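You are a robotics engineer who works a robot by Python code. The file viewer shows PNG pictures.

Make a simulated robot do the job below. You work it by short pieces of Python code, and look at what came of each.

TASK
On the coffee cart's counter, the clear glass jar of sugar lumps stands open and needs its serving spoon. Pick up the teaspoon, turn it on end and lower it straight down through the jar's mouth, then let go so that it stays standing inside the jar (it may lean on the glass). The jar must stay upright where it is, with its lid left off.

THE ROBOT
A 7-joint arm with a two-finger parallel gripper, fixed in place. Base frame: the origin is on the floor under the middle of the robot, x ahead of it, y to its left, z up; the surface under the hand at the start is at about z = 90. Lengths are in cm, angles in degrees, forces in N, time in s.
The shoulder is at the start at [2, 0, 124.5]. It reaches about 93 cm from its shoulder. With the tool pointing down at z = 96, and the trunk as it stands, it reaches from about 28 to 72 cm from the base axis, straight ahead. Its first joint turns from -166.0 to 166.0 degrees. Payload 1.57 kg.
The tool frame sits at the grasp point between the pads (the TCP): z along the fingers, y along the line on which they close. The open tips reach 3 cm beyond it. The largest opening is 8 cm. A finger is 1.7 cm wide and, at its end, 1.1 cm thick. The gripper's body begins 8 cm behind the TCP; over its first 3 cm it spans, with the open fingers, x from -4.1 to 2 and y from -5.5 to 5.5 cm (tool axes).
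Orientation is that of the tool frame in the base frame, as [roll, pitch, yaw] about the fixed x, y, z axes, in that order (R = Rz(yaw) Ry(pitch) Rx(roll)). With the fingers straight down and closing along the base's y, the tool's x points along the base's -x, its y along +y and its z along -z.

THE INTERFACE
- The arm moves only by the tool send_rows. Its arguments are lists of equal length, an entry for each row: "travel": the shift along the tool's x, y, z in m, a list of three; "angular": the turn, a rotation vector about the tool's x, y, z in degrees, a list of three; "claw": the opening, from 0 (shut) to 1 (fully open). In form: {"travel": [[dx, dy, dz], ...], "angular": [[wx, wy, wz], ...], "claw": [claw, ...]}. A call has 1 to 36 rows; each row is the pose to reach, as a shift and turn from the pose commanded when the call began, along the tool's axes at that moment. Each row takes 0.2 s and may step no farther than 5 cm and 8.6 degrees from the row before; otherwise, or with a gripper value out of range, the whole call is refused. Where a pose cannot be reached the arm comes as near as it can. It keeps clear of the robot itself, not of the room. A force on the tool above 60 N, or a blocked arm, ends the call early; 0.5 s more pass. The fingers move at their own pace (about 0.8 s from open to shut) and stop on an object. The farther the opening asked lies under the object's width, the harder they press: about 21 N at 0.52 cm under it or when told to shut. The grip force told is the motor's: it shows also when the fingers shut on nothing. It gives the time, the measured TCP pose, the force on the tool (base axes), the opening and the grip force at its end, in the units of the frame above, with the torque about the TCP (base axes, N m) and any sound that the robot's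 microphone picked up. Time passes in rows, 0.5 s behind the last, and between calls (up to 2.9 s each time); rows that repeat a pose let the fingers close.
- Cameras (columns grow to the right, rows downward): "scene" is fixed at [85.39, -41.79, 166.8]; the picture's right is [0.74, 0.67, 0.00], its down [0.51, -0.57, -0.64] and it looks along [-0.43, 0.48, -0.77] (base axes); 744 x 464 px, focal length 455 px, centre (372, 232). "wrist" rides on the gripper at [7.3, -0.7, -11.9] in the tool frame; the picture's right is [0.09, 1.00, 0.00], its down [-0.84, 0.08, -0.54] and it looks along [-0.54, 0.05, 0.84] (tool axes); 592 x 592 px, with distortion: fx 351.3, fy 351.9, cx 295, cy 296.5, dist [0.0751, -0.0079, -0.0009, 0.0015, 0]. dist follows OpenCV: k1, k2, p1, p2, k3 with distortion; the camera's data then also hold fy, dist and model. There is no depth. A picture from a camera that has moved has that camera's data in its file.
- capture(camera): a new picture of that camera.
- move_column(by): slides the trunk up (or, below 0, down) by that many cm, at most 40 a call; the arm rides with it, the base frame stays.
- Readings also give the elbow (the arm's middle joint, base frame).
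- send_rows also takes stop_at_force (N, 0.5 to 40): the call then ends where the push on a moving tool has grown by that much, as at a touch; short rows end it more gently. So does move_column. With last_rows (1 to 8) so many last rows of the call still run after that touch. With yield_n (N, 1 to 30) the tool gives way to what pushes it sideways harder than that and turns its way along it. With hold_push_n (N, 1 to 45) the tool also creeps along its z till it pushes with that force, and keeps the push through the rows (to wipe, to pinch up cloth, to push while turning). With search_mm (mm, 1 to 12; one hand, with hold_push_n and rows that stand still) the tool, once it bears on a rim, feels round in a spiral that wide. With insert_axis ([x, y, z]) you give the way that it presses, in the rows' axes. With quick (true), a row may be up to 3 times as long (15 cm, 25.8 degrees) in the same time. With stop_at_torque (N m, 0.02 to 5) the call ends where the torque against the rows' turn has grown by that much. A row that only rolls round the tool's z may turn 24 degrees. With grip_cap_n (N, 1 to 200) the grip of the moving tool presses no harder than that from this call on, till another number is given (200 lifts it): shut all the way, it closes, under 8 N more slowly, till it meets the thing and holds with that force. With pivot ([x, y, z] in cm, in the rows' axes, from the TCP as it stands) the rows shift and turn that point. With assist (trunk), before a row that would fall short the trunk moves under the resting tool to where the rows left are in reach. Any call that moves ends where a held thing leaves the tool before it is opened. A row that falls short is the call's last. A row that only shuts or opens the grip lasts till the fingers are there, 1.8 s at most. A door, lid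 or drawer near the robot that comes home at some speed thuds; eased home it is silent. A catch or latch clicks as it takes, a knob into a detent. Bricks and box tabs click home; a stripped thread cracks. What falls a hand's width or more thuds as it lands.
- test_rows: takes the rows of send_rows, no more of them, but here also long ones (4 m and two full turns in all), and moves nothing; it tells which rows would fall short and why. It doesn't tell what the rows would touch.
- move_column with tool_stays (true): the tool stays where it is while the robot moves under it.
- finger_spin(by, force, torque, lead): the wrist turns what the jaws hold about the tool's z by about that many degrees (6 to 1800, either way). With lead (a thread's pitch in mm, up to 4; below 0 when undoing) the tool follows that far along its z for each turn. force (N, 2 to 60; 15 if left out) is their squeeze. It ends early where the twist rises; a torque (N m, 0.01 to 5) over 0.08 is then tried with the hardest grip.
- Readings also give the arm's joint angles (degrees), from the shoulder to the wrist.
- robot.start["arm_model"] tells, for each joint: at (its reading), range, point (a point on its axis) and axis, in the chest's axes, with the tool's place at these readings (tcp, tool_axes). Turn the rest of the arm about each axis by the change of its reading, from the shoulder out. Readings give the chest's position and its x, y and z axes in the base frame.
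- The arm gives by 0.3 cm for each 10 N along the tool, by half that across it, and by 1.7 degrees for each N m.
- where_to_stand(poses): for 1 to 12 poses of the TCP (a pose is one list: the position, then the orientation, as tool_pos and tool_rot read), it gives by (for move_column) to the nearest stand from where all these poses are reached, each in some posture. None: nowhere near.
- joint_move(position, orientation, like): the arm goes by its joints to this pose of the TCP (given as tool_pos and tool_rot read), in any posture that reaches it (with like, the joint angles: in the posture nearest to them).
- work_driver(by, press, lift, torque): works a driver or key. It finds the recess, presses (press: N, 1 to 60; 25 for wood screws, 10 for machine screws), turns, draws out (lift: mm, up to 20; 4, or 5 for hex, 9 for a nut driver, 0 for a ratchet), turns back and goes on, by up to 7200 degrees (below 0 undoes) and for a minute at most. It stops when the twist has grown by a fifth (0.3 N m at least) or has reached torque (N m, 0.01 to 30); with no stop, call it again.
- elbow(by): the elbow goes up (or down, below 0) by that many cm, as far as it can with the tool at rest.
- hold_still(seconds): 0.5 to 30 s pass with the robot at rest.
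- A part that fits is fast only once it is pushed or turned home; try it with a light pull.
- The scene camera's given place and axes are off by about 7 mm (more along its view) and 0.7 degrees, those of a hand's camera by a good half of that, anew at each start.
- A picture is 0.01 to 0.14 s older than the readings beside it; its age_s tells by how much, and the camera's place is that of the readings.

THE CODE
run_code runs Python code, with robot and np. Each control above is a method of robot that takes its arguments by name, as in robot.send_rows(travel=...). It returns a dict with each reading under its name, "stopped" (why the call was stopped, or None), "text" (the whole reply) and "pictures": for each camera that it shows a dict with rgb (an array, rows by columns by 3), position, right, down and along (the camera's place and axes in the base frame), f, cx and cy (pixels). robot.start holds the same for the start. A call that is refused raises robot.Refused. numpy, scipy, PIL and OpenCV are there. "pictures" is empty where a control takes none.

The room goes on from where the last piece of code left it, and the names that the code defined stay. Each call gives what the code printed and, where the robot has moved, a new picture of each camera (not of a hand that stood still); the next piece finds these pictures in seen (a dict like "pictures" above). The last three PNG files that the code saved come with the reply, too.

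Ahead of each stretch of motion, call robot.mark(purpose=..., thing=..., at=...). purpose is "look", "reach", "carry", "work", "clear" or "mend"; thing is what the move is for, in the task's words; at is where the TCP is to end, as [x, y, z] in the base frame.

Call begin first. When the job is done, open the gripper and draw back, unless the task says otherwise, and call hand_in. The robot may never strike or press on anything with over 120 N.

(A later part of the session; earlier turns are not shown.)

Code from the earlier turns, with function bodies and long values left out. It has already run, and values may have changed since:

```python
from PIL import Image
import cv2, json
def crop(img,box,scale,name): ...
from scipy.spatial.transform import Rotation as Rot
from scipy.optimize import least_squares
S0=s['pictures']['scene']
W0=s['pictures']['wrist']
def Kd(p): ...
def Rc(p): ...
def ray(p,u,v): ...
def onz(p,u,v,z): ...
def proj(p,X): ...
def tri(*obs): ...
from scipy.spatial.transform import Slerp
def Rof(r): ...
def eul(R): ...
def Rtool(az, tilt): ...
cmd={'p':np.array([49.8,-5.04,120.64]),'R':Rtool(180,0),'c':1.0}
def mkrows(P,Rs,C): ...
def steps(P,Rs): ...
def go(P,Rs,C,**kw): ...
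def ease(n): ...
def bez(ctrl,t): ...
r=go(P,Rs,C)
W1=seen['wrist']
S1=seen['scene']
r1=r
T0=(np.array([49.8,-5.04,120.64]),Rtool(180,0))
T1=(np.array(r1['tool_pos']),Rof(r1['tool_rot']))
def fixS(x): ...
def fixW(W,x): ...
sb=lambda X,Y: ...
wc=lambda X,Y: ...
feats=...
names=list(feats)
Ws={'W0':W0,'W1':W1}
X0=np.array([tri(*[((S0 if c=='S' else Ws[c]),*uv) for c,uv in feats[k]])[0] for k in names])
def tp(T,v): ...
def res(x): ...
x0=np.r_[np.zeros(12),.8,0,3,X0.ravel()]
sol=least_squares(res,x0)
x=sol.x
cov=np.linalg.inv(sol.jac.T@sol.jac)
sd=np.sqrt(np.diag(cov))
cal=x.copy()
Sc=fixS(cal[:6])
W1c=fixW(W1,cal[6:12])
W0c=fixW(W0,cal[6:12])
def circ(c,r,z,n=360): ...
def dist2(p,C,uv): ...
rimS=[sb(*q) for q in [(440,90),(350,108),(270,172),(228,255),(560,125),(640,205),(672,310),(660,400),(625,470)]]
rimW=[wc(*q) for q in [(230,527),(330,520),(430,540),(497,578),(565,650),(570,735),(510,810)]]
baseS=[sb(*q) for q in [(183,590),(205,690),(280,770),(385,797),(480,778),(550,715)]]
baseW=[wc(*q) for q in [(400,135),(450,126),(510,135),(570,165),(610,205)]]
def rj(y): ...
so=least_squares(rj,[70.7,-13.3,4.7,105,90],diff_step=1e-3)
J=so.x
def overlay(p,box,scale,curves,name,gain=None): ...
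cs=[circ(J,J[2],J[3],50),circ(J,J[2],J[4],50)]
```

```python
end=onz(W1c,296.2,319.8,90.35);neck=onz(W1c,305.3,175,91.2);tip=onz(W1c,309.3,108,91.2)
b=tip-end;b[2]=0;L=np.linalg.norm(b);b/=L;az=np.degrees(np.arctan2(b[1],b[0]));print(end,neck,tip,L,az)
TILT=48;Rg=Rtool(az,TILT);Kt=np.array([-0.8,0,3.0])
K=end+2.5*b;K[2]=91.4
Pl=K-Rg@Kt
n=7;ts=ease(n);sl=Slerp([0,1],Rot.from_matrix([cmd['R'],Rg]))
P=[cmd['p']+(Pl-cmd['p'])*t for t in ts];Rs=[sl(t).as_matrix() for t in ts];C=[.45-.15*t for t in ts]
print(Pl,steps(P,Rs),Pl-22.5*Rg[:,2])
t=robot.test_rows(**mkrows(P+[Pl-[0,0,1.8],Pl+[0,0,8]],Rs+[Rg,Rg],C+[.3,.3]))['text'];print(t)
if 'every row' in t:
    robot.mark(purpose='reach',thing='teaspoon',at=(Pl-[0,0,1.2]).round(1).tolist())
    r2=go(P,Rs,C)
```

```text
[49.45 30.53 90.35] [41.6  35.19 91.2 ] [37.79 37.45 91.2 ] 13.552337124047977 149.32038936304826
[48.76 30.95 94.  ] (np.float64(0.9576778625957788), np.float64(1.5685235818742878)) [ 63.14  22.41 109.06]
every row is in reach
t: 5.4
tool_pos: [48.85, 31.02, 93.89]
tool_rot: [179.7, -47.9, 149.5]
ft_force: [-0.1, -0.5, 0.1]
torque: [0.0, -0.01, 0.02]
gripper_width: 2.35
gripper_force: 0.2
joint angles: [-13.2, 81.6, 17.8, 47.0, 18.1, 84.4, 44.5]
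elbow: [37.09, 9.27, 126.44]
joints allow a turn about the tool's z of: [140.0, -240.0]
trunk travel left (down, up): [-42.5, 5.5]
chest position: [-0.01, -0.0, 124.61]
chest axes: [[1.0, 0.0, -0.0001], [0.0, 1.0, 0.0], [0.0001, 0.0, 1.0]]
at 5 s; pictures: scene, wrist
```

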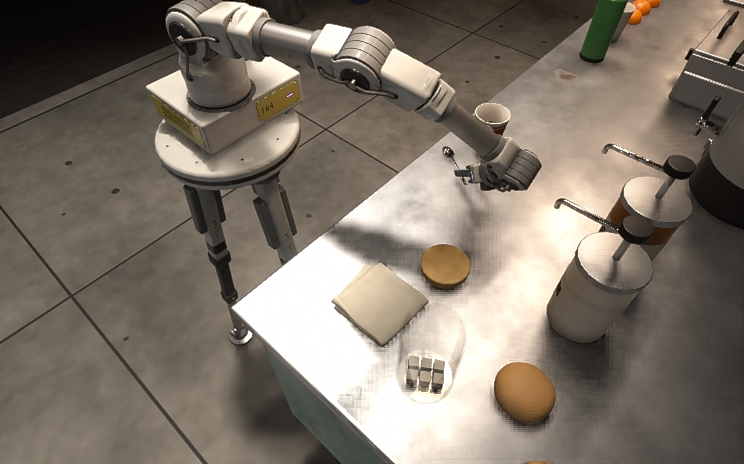

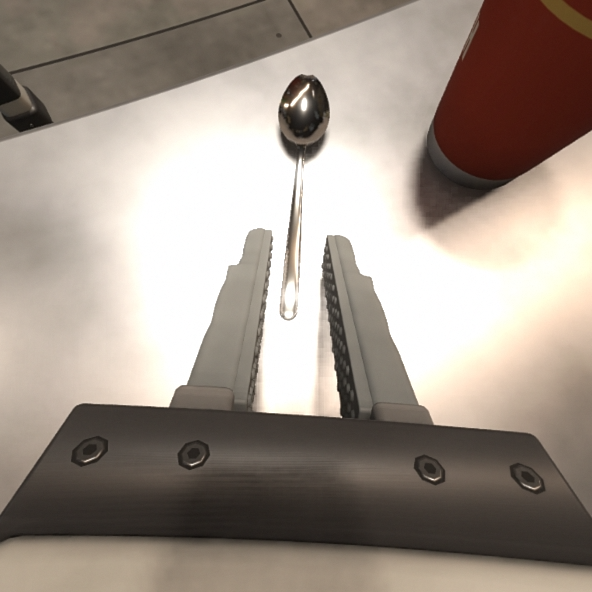

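```python
W2=seen['wrist'];S2=seen['scene'];W2c=fixW(W2,cal[6:12]);T2=(np.array(r2['tool_pos']),Rof(r2['tool_rot']))
crop(W2['rgb'],(230,60,370,340),3.5,'a.png');crop(W2['rgb'],(240,210,360,340),8,'b.png')
for nm,u1,u2 in [('end',(296.2,319.8),(288.7,320)),('tip',(309.3,108),(306.5,74.5)),('neck',(305.3,175),(302.5,145))]:
    X,e=tri((W1c,*u1),(W2c,*u2));print(nm,X,e,'tool',T2[1].T@(X-T2[0]))
for uv,z in [((288.7,320),90.35),((293,262),90.6),((302.5,145),91.2),((306.5,74.5),91.2)]:
    X=onz(W2c,*uv,z);print(X,T2[1].T@(X-T2[0]))
print('K',tp(T2,Kt),proj(W2c,[tp(T2,Kt),tp(T2,[.8,-1.23,3]),tp(T2,[.8,1.23,3]),tp(T2,[-.8,1.23,3])]))
```

```text
end [49.43 30.53 90.04] [0.03, 0.03] tool [-3.36 -0.14  2.03]
tip [37.64 37.52 90.95] [0.03, 0.03] tool [ 6.51 -0.15 11.58]
neck [41.56 35.21 91.1 ] [0.0, 0.0] tool [ 3.57 -0.13  8.11]
[49.47 30.47 90.35] [-3.17 -0.17  1.77]
[46.98 31.95 90.6 ] [-1.04 -0.17  3.75]
[41.62 35.17 91.2 ] [ 3.59 -0.14  7.99]
[37.85 37.35 91.2 ] [ 6.51 -0.19 11.22]
K [47.4  31.89 91.29] [[296.87 265.03]
 [273.11 231.19]
 [327.26 236.01]
 [322.43 267.19]]
at 5 s; pictures: a.png, b.png
```

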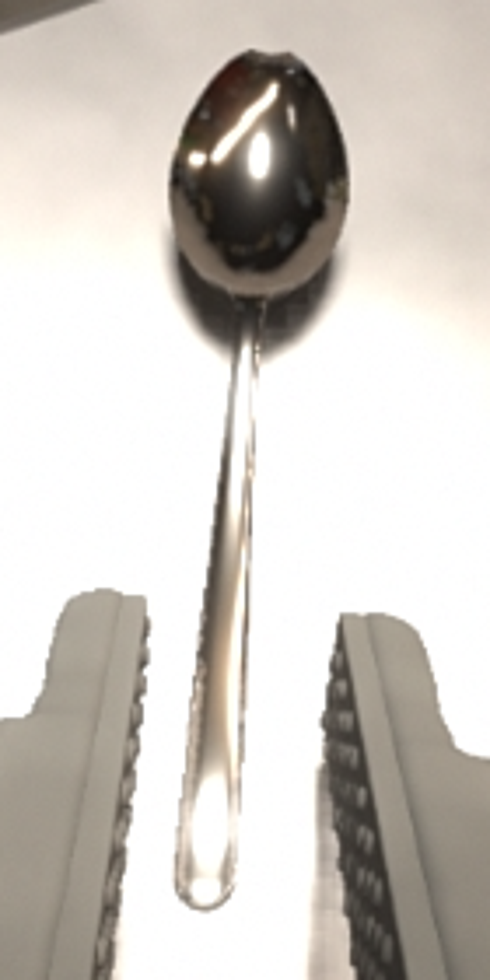

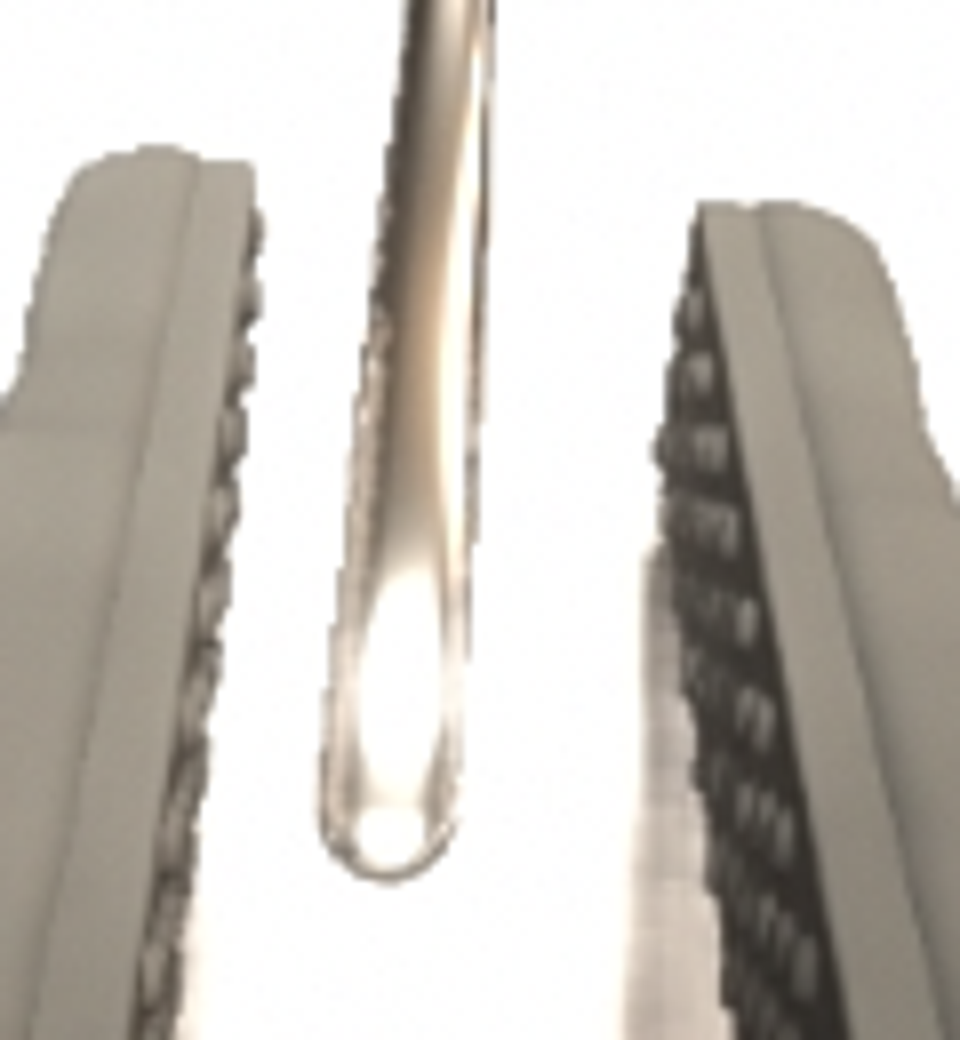

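```python
base=cmd['p']-0.12*Rg[:,1]
dz=[.35,.65,.85]+list(np.arange(.95,2.01,.08))
P=[base-[0,0,d] for d in dz]
robot.mark(purpose='reach',thing='teaspoon',at=(base-[0,0,1.35]).round(1).tolist())
r3=go(P,[Rg]*len(P),[.3]*len(P),stop_at_force=2.0)
T3=(np.array(r3['tool_pos']),Rof(r3['tool_rot']));print('K',tp(T3,Kt))
```

```text
t: 8.1
tool_pos: [48.63, 31.02, 92.7]
tool_rot: [179.7, -47.8, 149.5]
ft_force: [-0.2, -0.1, 0.2]
torque: [-0.02, 0.0, 0.01]
gripper_width: 2.35
gripper_force: 0.1
joint angles: [-13.4, 83.0, 17.7, 46.4, 18.1, 83.8, 44.0]
elbow: [36.88, 9.31, 125.71]
joints allow a turn about the tool's z of: [140.0, -240.0]
trunk travel left (down, up): [-42.5, 5.5]
chest position: [-0.02, -0.0, 124.61]
chest axes: [[1.0, 0.0, 0.0], [0.0, 1.0, 0.0], [0.0, 0.0, 1.0]]
stopped in row 11: the force on the tool changed by as much as was asked; the commanded pose now lies on the row's line, as far along as the tool got
K [47.19 31.89 90.09]
at 8 s; pictures: scene, wrist
```

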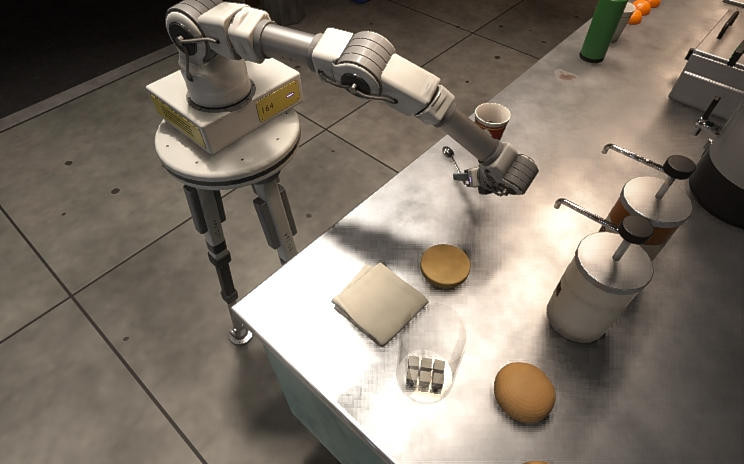

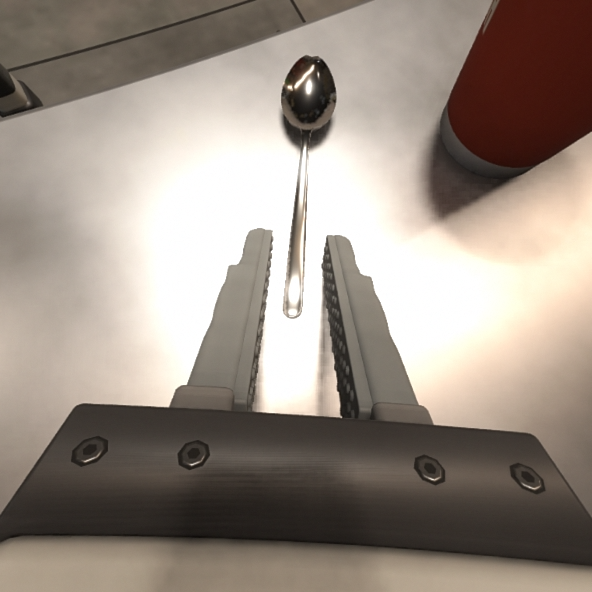

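```python
W3=seen['wrist'];W3c=fixW(W3,cal[6:12])
cmd['R']=Rg
robot.mark(purpose='reach',thing='teaspoon',at=cmd['p'].round(1).tolist())
r4=go([cmd['p']]*2,[Rg]*2,[0.0,0.0])
```

```text
t: 9.1
tool_pos: [48.56, 30.95, 92.62]
tool_rot: [179.7, -47.8, 149.5]
ft_force: [-0.5, -0.2, 1.2]
mean force: [-0.12, -0.01, 0.33]
torque: [0.03, 0.01, -0.03]
gripper_width: 0.78
gripper_force: 20.7
joint angles: [-13.3, 83.1, 17.7, 46.2, 18.0, 83.9, 44.0]
elbow: [36.95, 9.18, 125.35]
joints allow a turn about the tool's z of: [140.0, -240.0]
trunk travel left (down, up): [-42.5, 5.5]
chest position: [-0.02, -0.0, 124.61]
chest axes: [[1.0, 0.0, 0.0], [0.0, 1.0, 0.0], [0.0, 0.0, 1.0]]
at 9 s; pictures: scene, wrist
```

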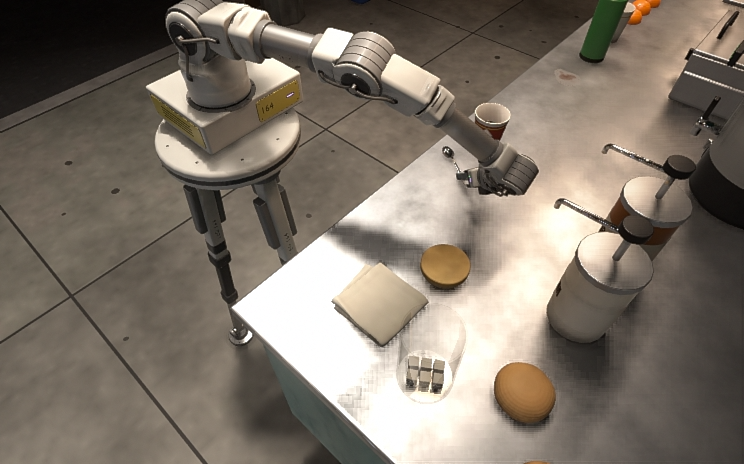

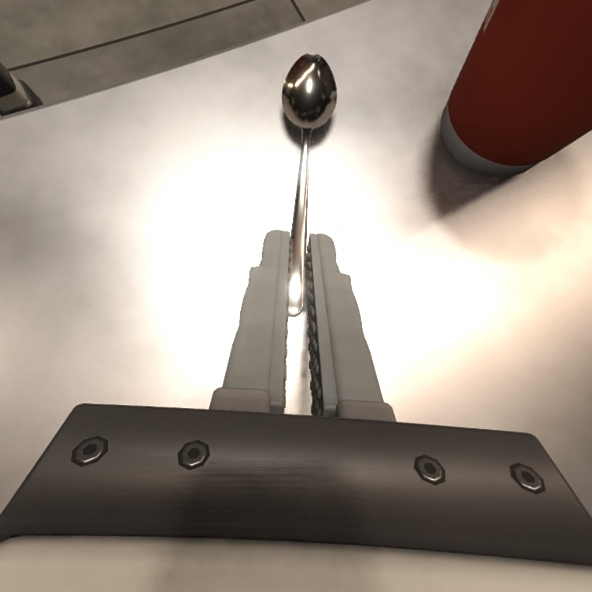

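```python
W4=seen['wrist'];W4c=fixW(W4,cal[6:12]);T4=(np.array(r4['tool_pos']),Rof(r4['tool_rot']))
p0=cmd['p'].copy()
P=[p0+[0,0,d] for d in (.4,1.2,2.4,3.7,4.7,5.2)]
robot.mark(purpose='carry',thing='teaspoon',at=P[-1].round(1).tolist())
r5=go(P,[Rg]*6,[0]*6)
```

```text
t: 10.7
tool_pos: [48.74, 30.95, 97.74]
tool_rot: [179.7, -47.8, 149.5]
ft_force: [-0.6, 0.5, -0.5]
torque: [-0.03, -0.03, 0.0]
gripper_width: 0.78
gripper_force: 21.2
joint angles: [-12.5, 76.2, 18.1, 51.7, 18.7, 84.7, 45.5]
elbow: [36.63, 8.46, 129.99]
joints allow a turn about the tool's z of: [140.0, -240.0]
trunk travel left (down, up): [-42.5, 5.5]
chest position: [-0.02, -0.0, 124.61]
chest axes: [[1.0, 0.0, 0.0], [0.0, 1.0, 0.0], [0.0, 0.0, 1.0]]
at 11 s; pictures: scene, wrist
```

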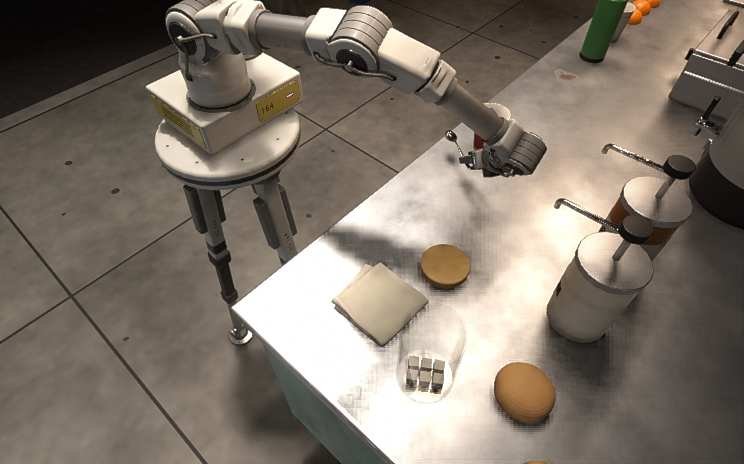

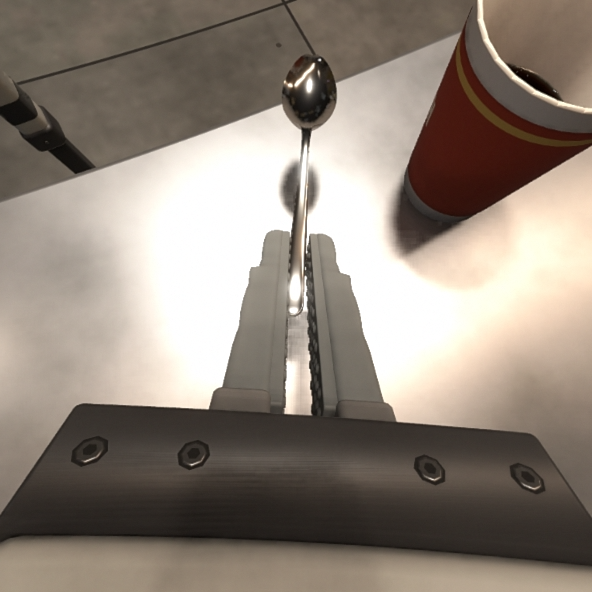

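```python
tipT=T4[1].T@(onz(W4c,311,54.5,91.05)-T4[0]); endT=T4[1].T@(onz(W4c,295,316,90.2)-T4[0]);print(tipT,endT,np.linalg.norm(tipT-endT))
AZJ=169.;TJ=TILT-90+1
Rj=Rtool(AZJ,TJ);ax=Rj@(endT-tipT);print('axis',ax,np.degrees(np.arccos(ax[2]/np.linalg.norm(ax))))
h=np.array([np.cos(np.radians(AZJ)),np.sin(np.radians(AZJ)),0])
tipH=np.array([J[0],J[1],109.0])-0.7*h
Ph=tipH-Rj@tipT;print(Ph)
n=24;ts=ease(n);p0=cmd['p'].copy()
P=[bez([p0,p0+[0,-3,16],np.array([56,-8,127.]),Ph],t) for t in ts]
Rs=[Rtool(az+(AZJ-az)*t,TILT+(TJ-TILT)*t) for t in ts]
print(steps(P,Rs))
for p,R in zip(P,Rs):
    tipw=p+R@tipT;w=p-22.5*R[:,2]
    seg=[p+R[:,2]*s_ for s_ in np.linspace(-25,3,15)]+[tipw]
    print(p.round(1),'tip',tipw.round(1),'wr',w.round(1),'spout',round(min(np.linalg.norm(q-sp) for q in seg for sp in ([73.5,15,114],[73.5,32,115])),1),'jar r',round(np.linalg.norm(tipw[:2]-J[:2]),1))
print(robot.test_rows(**mkrows(P+[Ph-[0,0,17]],Rs+[Rj],[0]*(n+1)))['text'])
```

```text
[ 7.21  0.05 10.29] [-2.5   0.17  0.85] 13.540765766047853
axis [ 1.14 -0.1  13.49] 4.827769746153794
[ 70.15 -13.32 121.5 ]
(np.float64(3.975524214158456), np.float64(5.197379190248765))
[48.6 30.9 98.7] tip [37.9 37.2 96.8] wr [ 62.7  22.6 114.1] spout 11.5 jar r 60.3
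[48.7 30.5 99.7] tip [38.  36.7 97.5] wr [ 62.4  22.7 115.7] spout 12.3 jar r 59.9
[ 48.7  30.  101. ] tip [38.1 36.1 98.2] wr [ 61.9  22.6 117.7] spout 13.4 jar r 59.3
[ 48.8  29.2 102.6] tip [38.3 35.1 99.2] wr [ 61.3  22.4 120. ] spout 15.0 jar r 58.3
[ 49.1  28.  104.3] tip [ 38.6  33.6 100.2] wr [ 60.6  21.9 122.6] spout 16.9 jar r 57.0
[ 49.4  26.5 106.2] tip [ 39.1  31.8 101.3] wr [ 59.9  21.1 125.3] spout 18.6 jar r 55.2
[ 49.8  24.6 108.2] tip [ 39.8  29.5 102.5] wr [ 59.2  19.9 128.1] spout 20.0 jar r 52.9
[ 50.3  22.2 110.3] tip [ 40.7  26.8 103.6] wr [ 58.4  18.4 130.9] spout 20.9 jar r 50.2
[ 51.   19.5 112.3] tip [ 41.8  23.6 104.8] wr [ 57.5  16.5 133.6] spout 21.3 jar r 47.0
[ 51.9  16.4 114.3] tip [ 43.2  20.2 105.9] wr [ 56.8  14.3 136.1] spout 21.2 jar r 43.4
[ 52.9  13.1 116.1] tip [ 44.9  16.4 107. ] wr [ 56.   11.9 138.3] spout 20.8 jar r 39.5
[ 54.1   9.7 117.8] tip [ 46.8  12.5 107.9] wr [ 55.4   9.2 140.2] spout 20.3 jar r 35.3
[ 55.4   6.3 119.2] tip [ 48.9   8.7 108.7] wr [ 54.8   6.5 141.7] spout 20.2 jar r 31.1
[ 56.8   2.9 120.4] tip [ 51.2   4.9 109.4] wr [ 54.4   3.8 142.8] spout 20.7 jar r 26.8
[ 58.3  -0.2 121.4] tip [ 53.6   1.3 109.9] wr [ 54.1   1.1 143.5] spout 21.7 jar r 22.6
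[ 59.9  -3.1 122.1] tip [ 56.   -1.9 110.2] wr [ 53.9  -1.3 143.7] spout 23.0 jar r 18.7
[ 61.5  -5.6 122.5] tip [ 58.5  -4.7 110.4] wr [ 53.9  -3.5 143.6] spout 24.3 jar r 15.0
[ 63.1  -7.8 122.7] tip [ 61.   -7.2 110.4] wr [ 54.   -5.4 143.2] spout 25.6 jar r 11.6
[ 64.7  -9.5 122.8] tip [ 63.3  -9.1 110.3] wr [ 54.2  -7.  142.5] spout 26.5 jar r 8.6
[ 66.1 -10.9 122.6] tip [ 65.5 -10.7 110.1] wr [ 54.5  -8.2 141.7] spout 27.2 jar r 5.9
[ 67.4 -11.9 122.3] tip [ 67.5 -11.8 109.8] wr [ 54.8  -9.1 140.8] spout 27.8 jar r 3.6
[ 68.6 -12.6 122. ] tip [ 69.1 -12.6 109.5] wr [ 55.1  -9.8 139.9] spout 28.4 jar r 1.8
[ 69.5 -13.  121.7] tip [ 70.5 -13.2 109.2] wr [ 55.4 -10.2 139.1] spout 28.8 jar r 0.3
[ 70.1 -13.3 121.5] tip [ 71.4 -13.5 109. ] wr [ 55.7 -10.5 138.5] spout 29.0 jar r 0.7
every row is in reach
at 11 s; pictures: scene, wrist
```

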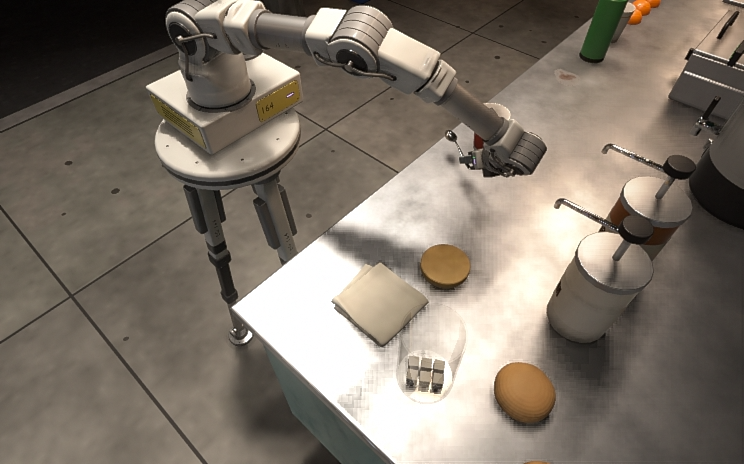

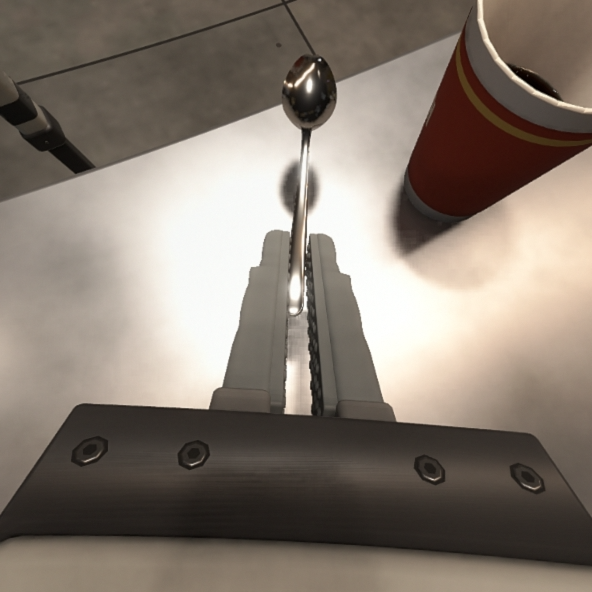

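```python
robot.mark(purpose='carry',thing='teaspoon',at=Ph.round(1).tolist())
r6=go(P,Rs,[0]*n)
```

```text
t: 16.0
tool_pos: [70.0, -13.56, 121.35]
tool_rot: [-179.8, 40.8, 169.4]
ft_force: [0.5, -0.2, -0.7]
torque: [0.03, 0.01, 0.0]
gripper_width: 0.78
gripper_force: 21.3
joint angles: [14.4, 35.0, 4.7, 84.6, -6.8, 19.7, 4.7]
elbow: [24.76, -5.51, 152.14]
joints allow a turn about the tool's z of: [220.0, -220.0]
trunk travel left (down, up): [-42.5, 5.5]
chest position: [-0.02, -0.01, 124.61]
chest axes: [[1.0, 0.0, 0.0], [0.0, 1.0, 0.0001], [0.0, -0.0001, 1.0]]
at 16 s; pictures: scene, wrist
```

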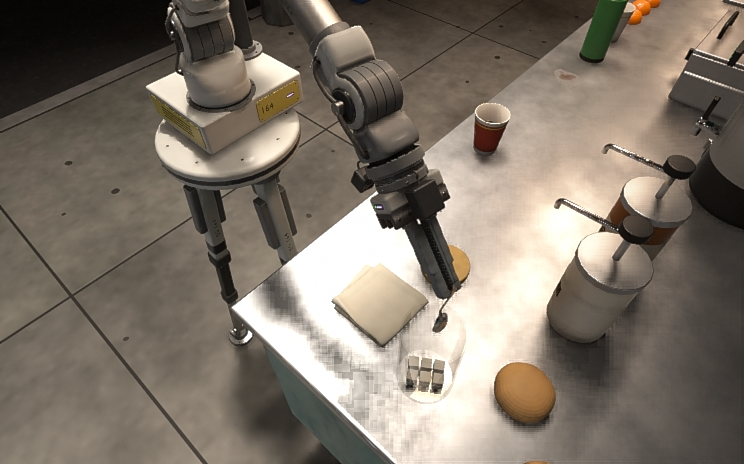

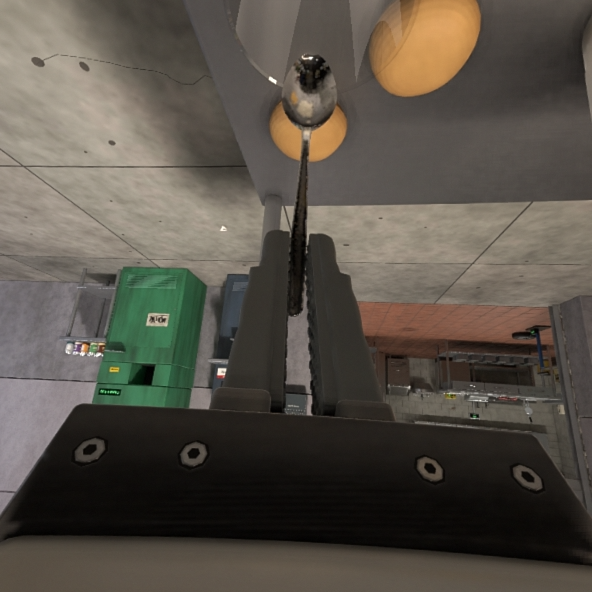

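```python
W6=seen['wrist'];W6c=fixW(W6,cal[6:12]);T6=(np.array(r6['tool_pos']),Rof(r6['tool_rot']))
S6c=dict(Sc,rgb=seen['scene']['rgb'])
sp=np.array([tp(T6,tipT+(endT-tipT)*t) for t in np.linspace(0,1,8)]);print(sp[0],sp[-1])
overlay(S6c,(380,260,500,410),6,cs+[sp],'a.png');overlay(W6c,(190,0,450,170),4,[circ(J,J[2],J[3],80),sp],'b.png',(20,1.8))
```

```text
[ 71.25 -13.78 108.85] [ 72.43 -13.85 122.34]
at 16 s; pictures: a.png, b.png
```

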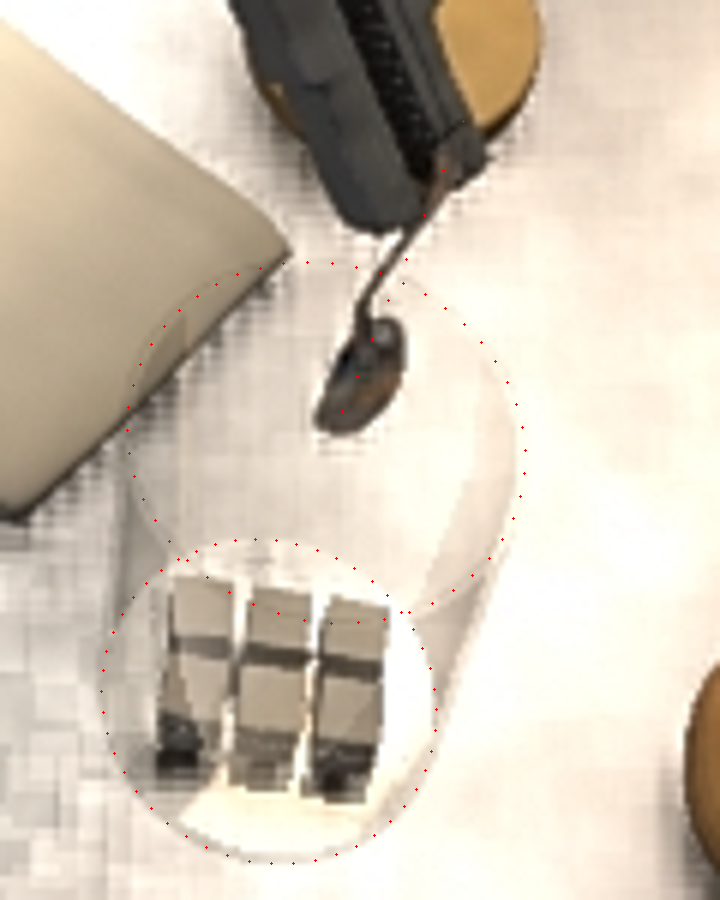

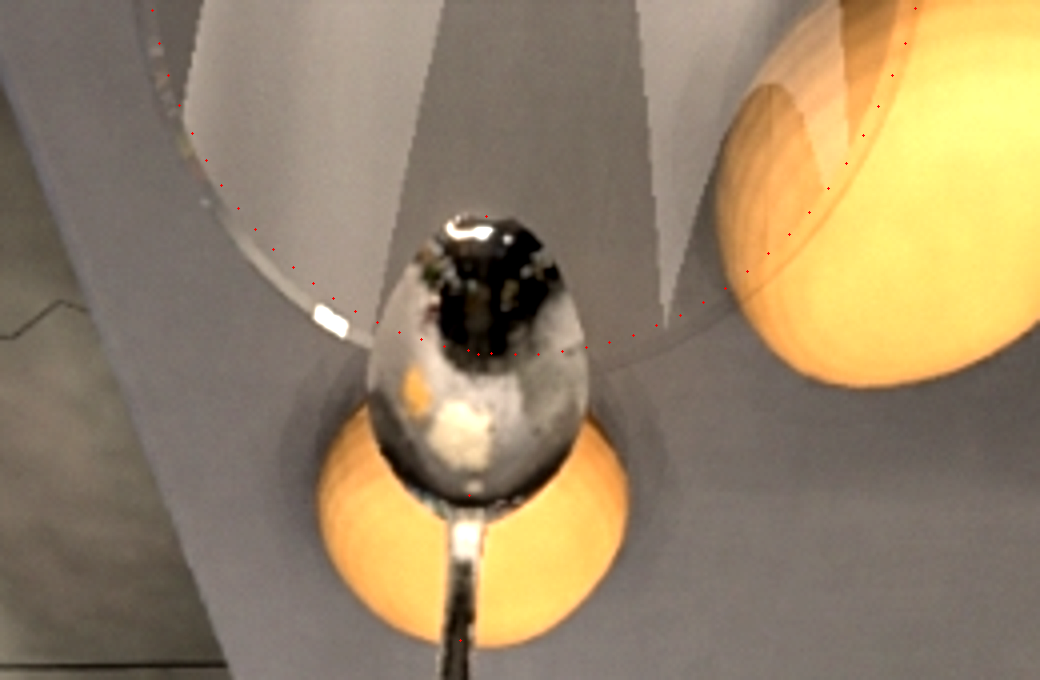

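```python
p0=cmd['p'].copy();Pd=p0+[0.1,0.05,-14.4]
n=12;P=[p0+(Pd-p0)*t for t in ease(n)]
robot.mark(purpose='carry',thing='teaspoon',at=(Pd-[0,0,1.5]).round(1).tolist())
r7=go(P,[Rj]*n,[0]*n)
T7=(np.array(r7['tool_pos']),Rof(r7['tool_rot']));print(tp(T7,tipT),tp(T7,endT))
```

```text
t: 18.7
tool_pos: [70.14, -13.22, 106.91]
tool_rot: [-179.7, 40.8, 169.3]
ft_force: [0.2, 0.9, -0.1]
torque: [0.0, -0.02, -0.03]
gripper_width: 0.78
gripper_force: 21.3
joint angles: [11.5, 47.5, 0.7, 88.9, -7.1, 2.8, 6.5]
elbow: [30.43, -5.87, 146.36]
joints allow a turn about the tool's z of: [240.0, -240.0]
trunk travel left (down, up): [-42.5, 5.5]
chest position: [-0.01, 0.01, 124.61]
chest axes: [[1.0, 0.0, -0.0001], [0.0, 1.0, -0.0001], [0.0001, 0.0001, 1.0]]
[ 71.38 -13.46  94.41] [ 72.57 -13.51 107.9 ]
at 19 s; pictures: scene, wrist
```

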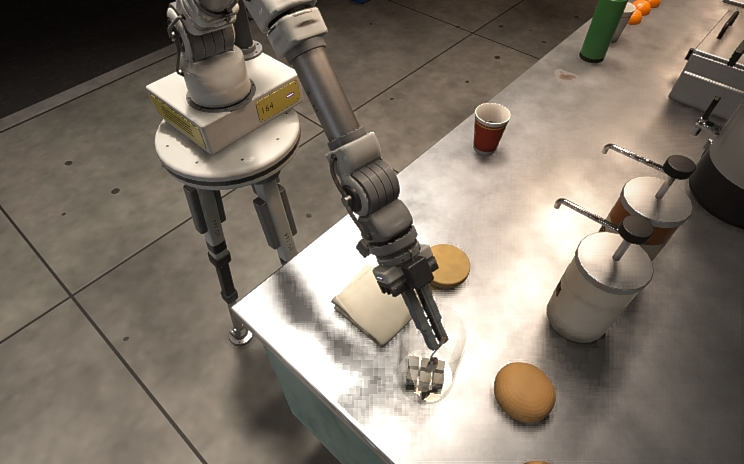

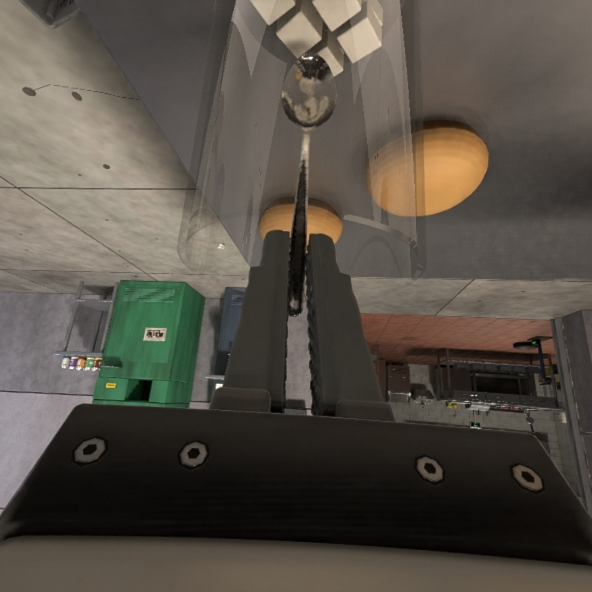

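```python
W7=seen['wrist'];W7c=fixW(W7,cal[6:12]);S7c=dict(Sc,rgb=seen['scene']['rgb'])
overlay(W7c,(160,0,450,320),3.4,[circ(J,J[2],J[3],80)],'a.png',(20,1.8))
overlay(S7c,(380,280,490,410),7,cs,'b.png')
overlay(W7c,(240,0,400,140),6,[cal[15:27].reshape(4,3)],'c.png',(20,1.5))
print(W7c['position'])
```

```text
[ 57.06 -11.54 111.55]
at 19 s; pictures: a.png, b.png, c.png
```

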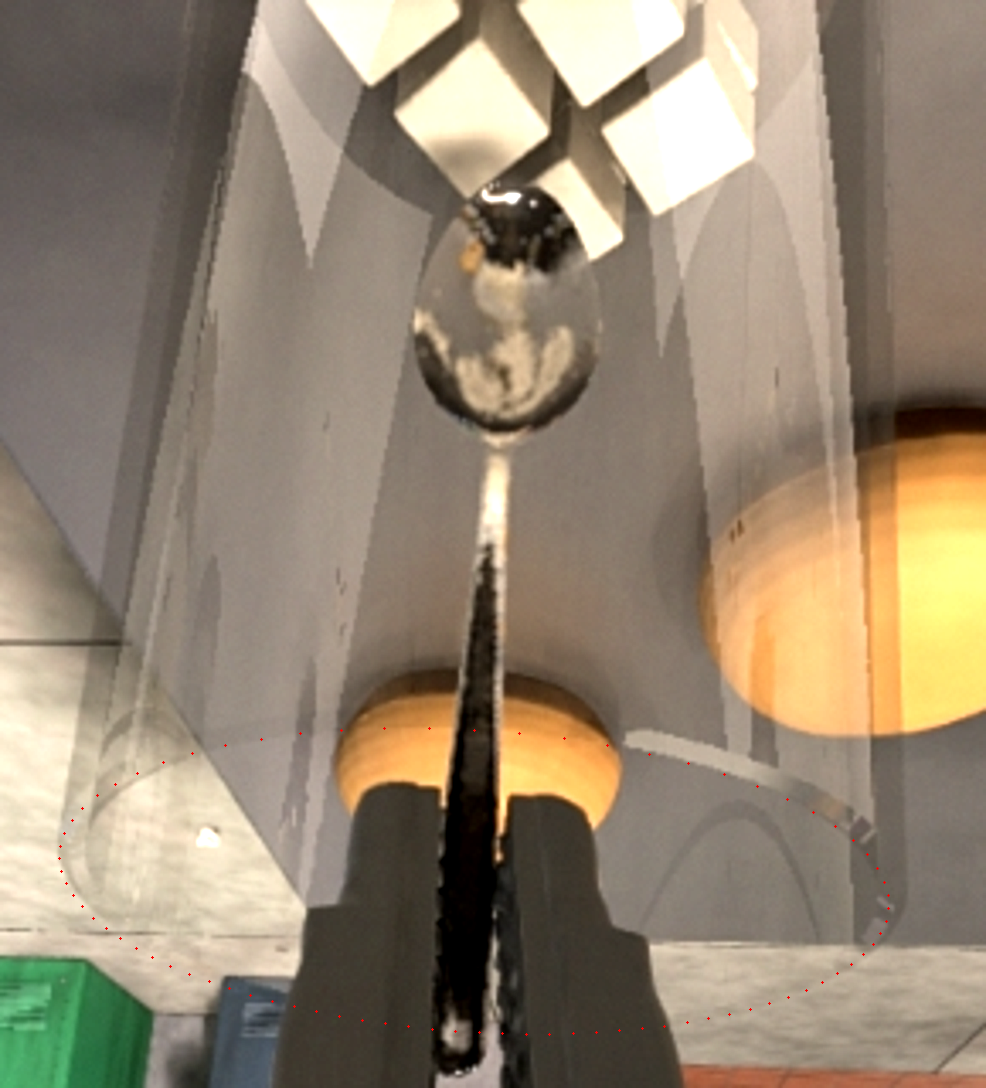

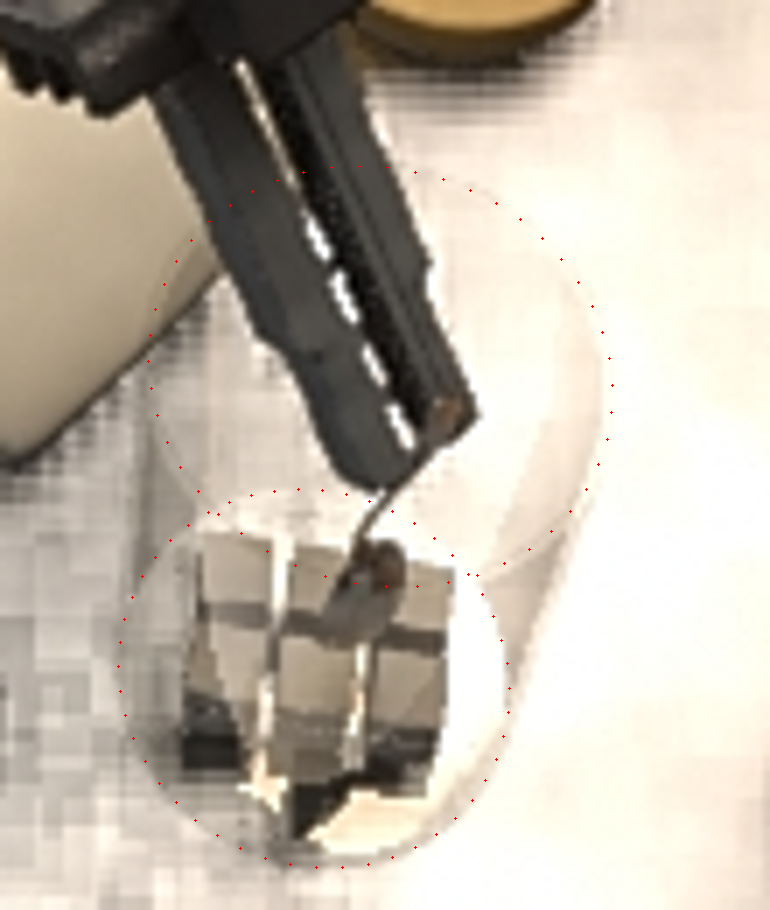

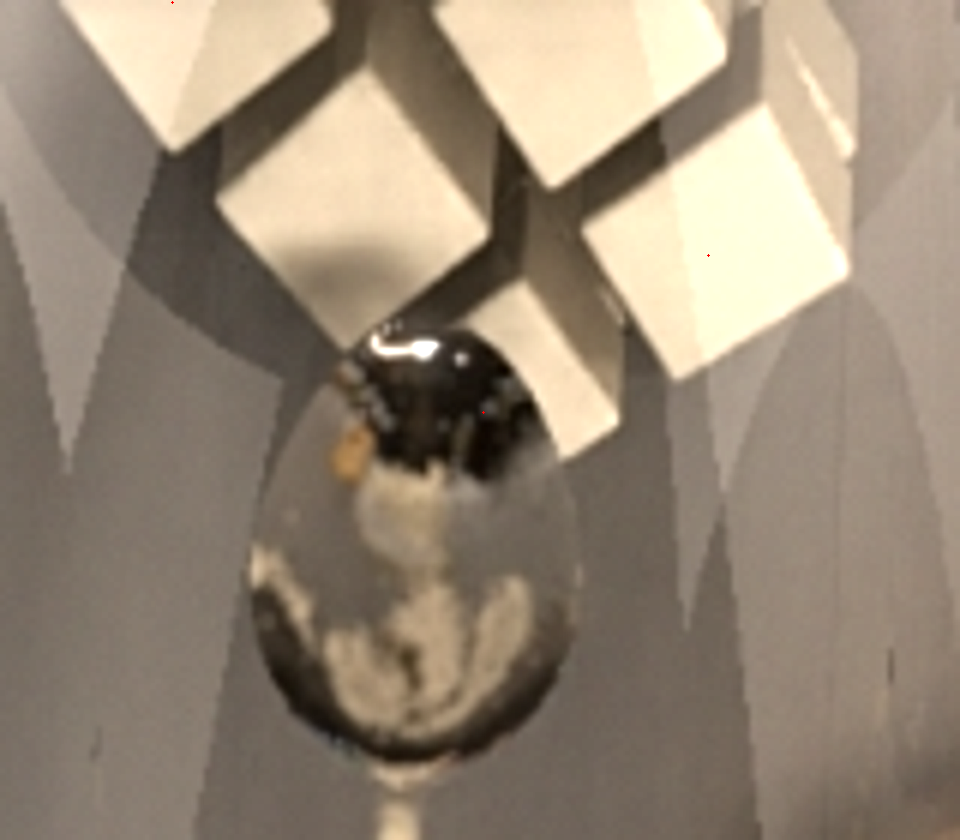

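```python
p0=cmd['p'].copy()
dz=[.35,.7,.95,1.12]+list(np.arange(1.22,2.21,.08))
P=[p0-[0,0,d] for d in dz]
robot.mark(purpose='carry',thing='teaspoon',at=(p0-[0,0,1.6]).round(1).tolist())
r8=go(P,[Rj]*len(P),[0]*len(P),stop_at_force=1.5)
T8=(np.array(r8['tool_pos']),Rof(r8['tool_rot']));print(tp(T8,tipT),tp(T8,endT))
```

```text
t: 20.7
tool_pos: [70.35, -13.17, 105.82]
tool_rot: [-179.8, 40.8, 169.3]
ft_force: [0.5, -0.7, 0.5]
torque: [-0.02, -0.02, -0.01]
gripper_width: 0.78
gripper_force: 20.9
joint angles: [11.1, 48.8, 0.2, 88.7, -7.0, 1.6, 6.6]
elbow: [30.99, -5.79, 145.34]
joints allow a turn about the tool's z of: [250.0, -250.0]
trunk travel left (down, up): [-42.5, 5.5]
chest position: [-0.02, -0.0, 124.61]
chest axes: [[1.0, 0.0, 0.0], [0.0, 1.0, 0.0], [0.0, 0.0, 1.0]]
stopped in row 8: the force on the tool changed by as much as was asked; the commanded pose now lies on the row's line, as far along as the tool got
[ 71.6  -13.39  93.32] [ 72.78 -13.46 106.81]
at 21 s; pictures: scene, wrist
```

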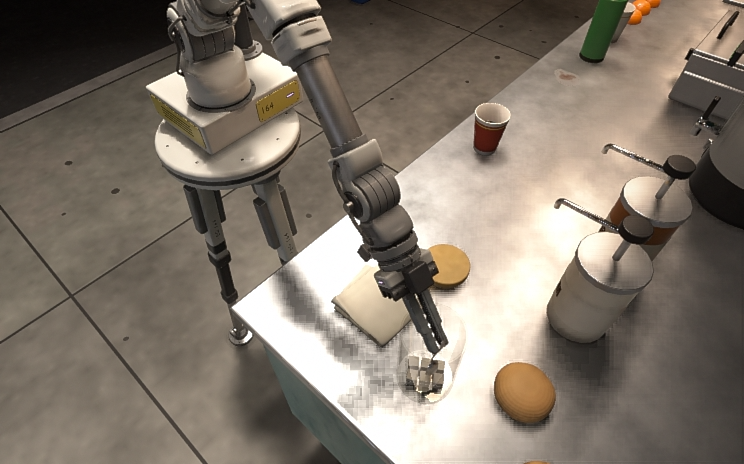

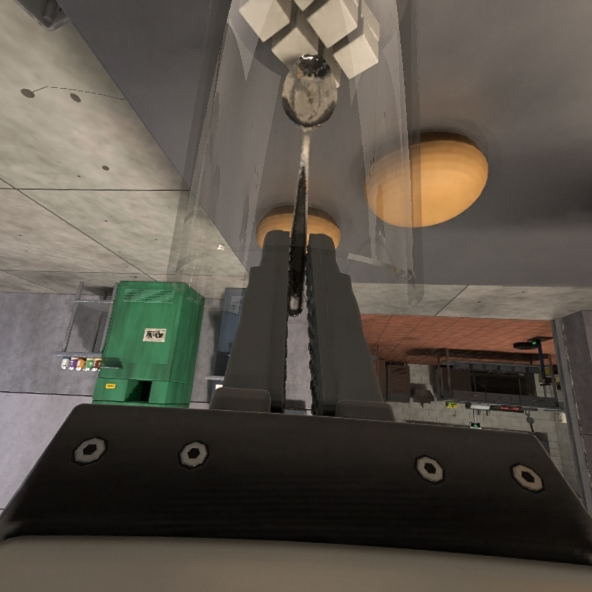

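```python
W8=seen['wrist'];W8c=fixW(W8,cal[6:12]);S8c=dict(Sc,rgb=seen['scene']['rgb'])
overlay(W8c,(160,0,450,340),3,[circ(J,J[2],J[3],80)],'a.png',(20,1.8))
overlay(S8c,(380,280,490,410),7,cs,'b.png')
overlay(W8c,(240,0,400,140),6,[cal[15:27].reshape(4,3)],'c.png',(20,1.5))
print(tri((W7c,240+715/6,240/6),(Sc,*sb(487,525)),(W0c,*wc(538,370))))
```

```text
(array([ 71.94, -11.17,  92.98]), [0.06, 0.01, 0.06])
at 21 s; pictures: a.png, b.png, c.png
```

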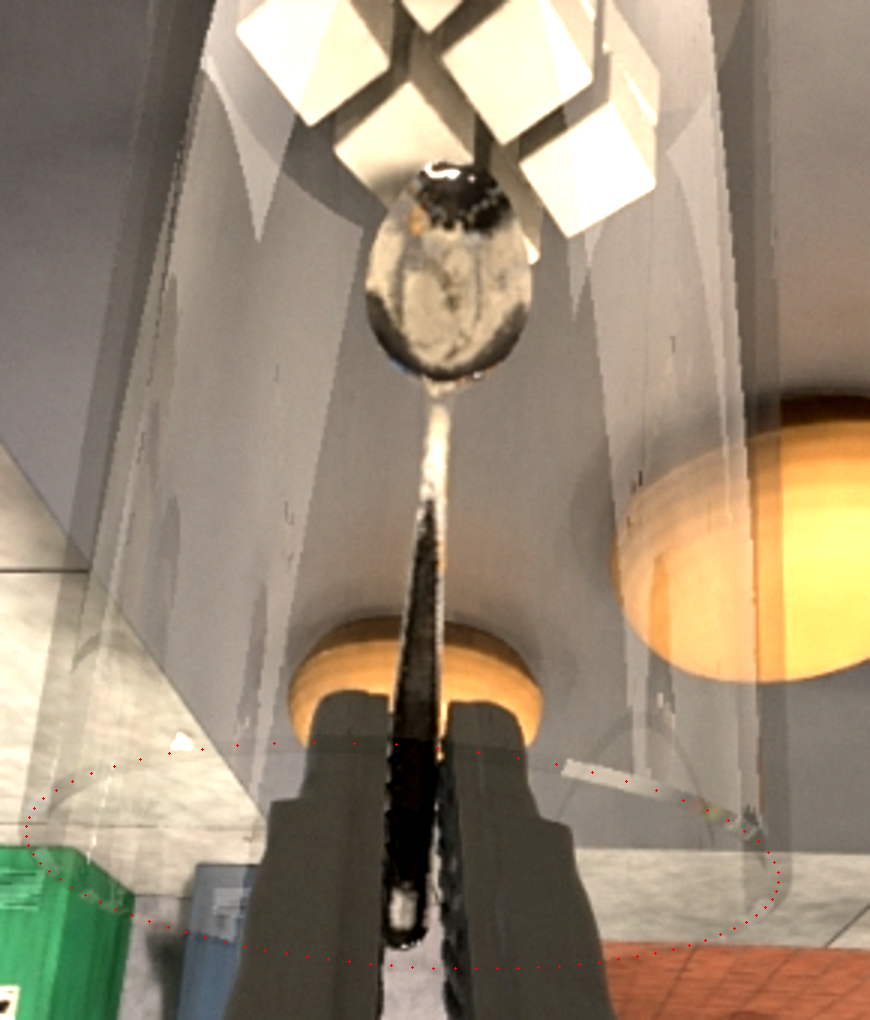

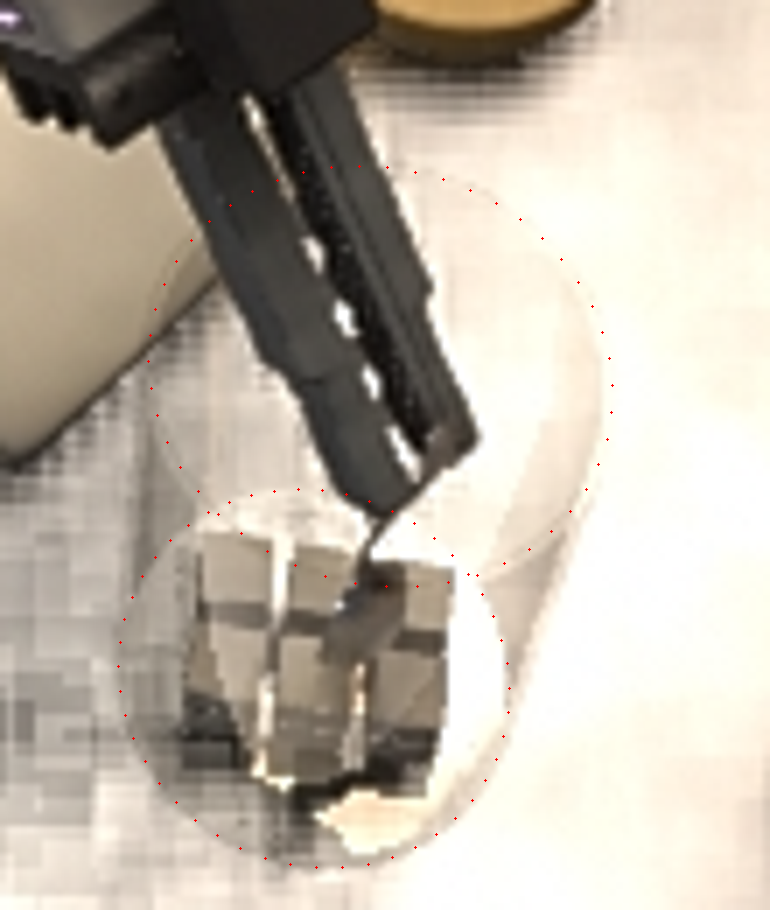

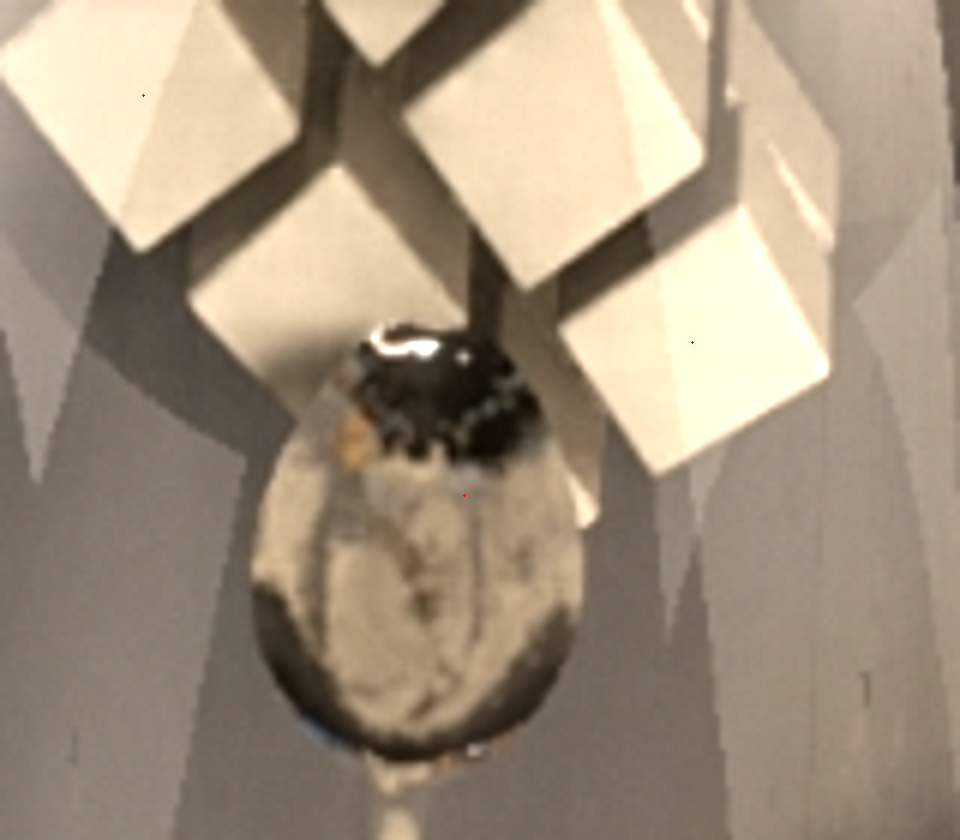

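```python
cmd['R']=Rj
robot.mark(purpose='clear',thing='teaspoon',at=cmd['p'].round(1).tolist())
r9=go([cmd['p']]*3,[Rj]*3,[.15,.21,.26])
```

```text
t: 21.9
tool_pos: [70.34, -13.18, 105.8]
tool_rot: [-179.8, 40.8, 169.3]
ft_force: [-0.4, 0.8, 0.8]
mean force: [0.2, -0.22, 0.3]
torque: [0.01, -0.01, 0.0]
gripper_width: 2.09
gripper_force: 0.0
joint angles: [11.1, 48.8, 0.2, 88.7, -7.0, 1.6, 6.6]
elbow: [30.99, -5.79, 145.34]
joints allow a turn about the tool's z of: [250.0, -250.0]
trunk travel left (down, up): [-42.5, 5.5]
chest position: [-0.02, -0.0, 124.61]
chest axes: [[1.0, 0.0, 0.0], [0.0, 1.0, 0.0], [0.0, 0.0, 1.0]]
at 22 s; pictures: scene, wrist
```

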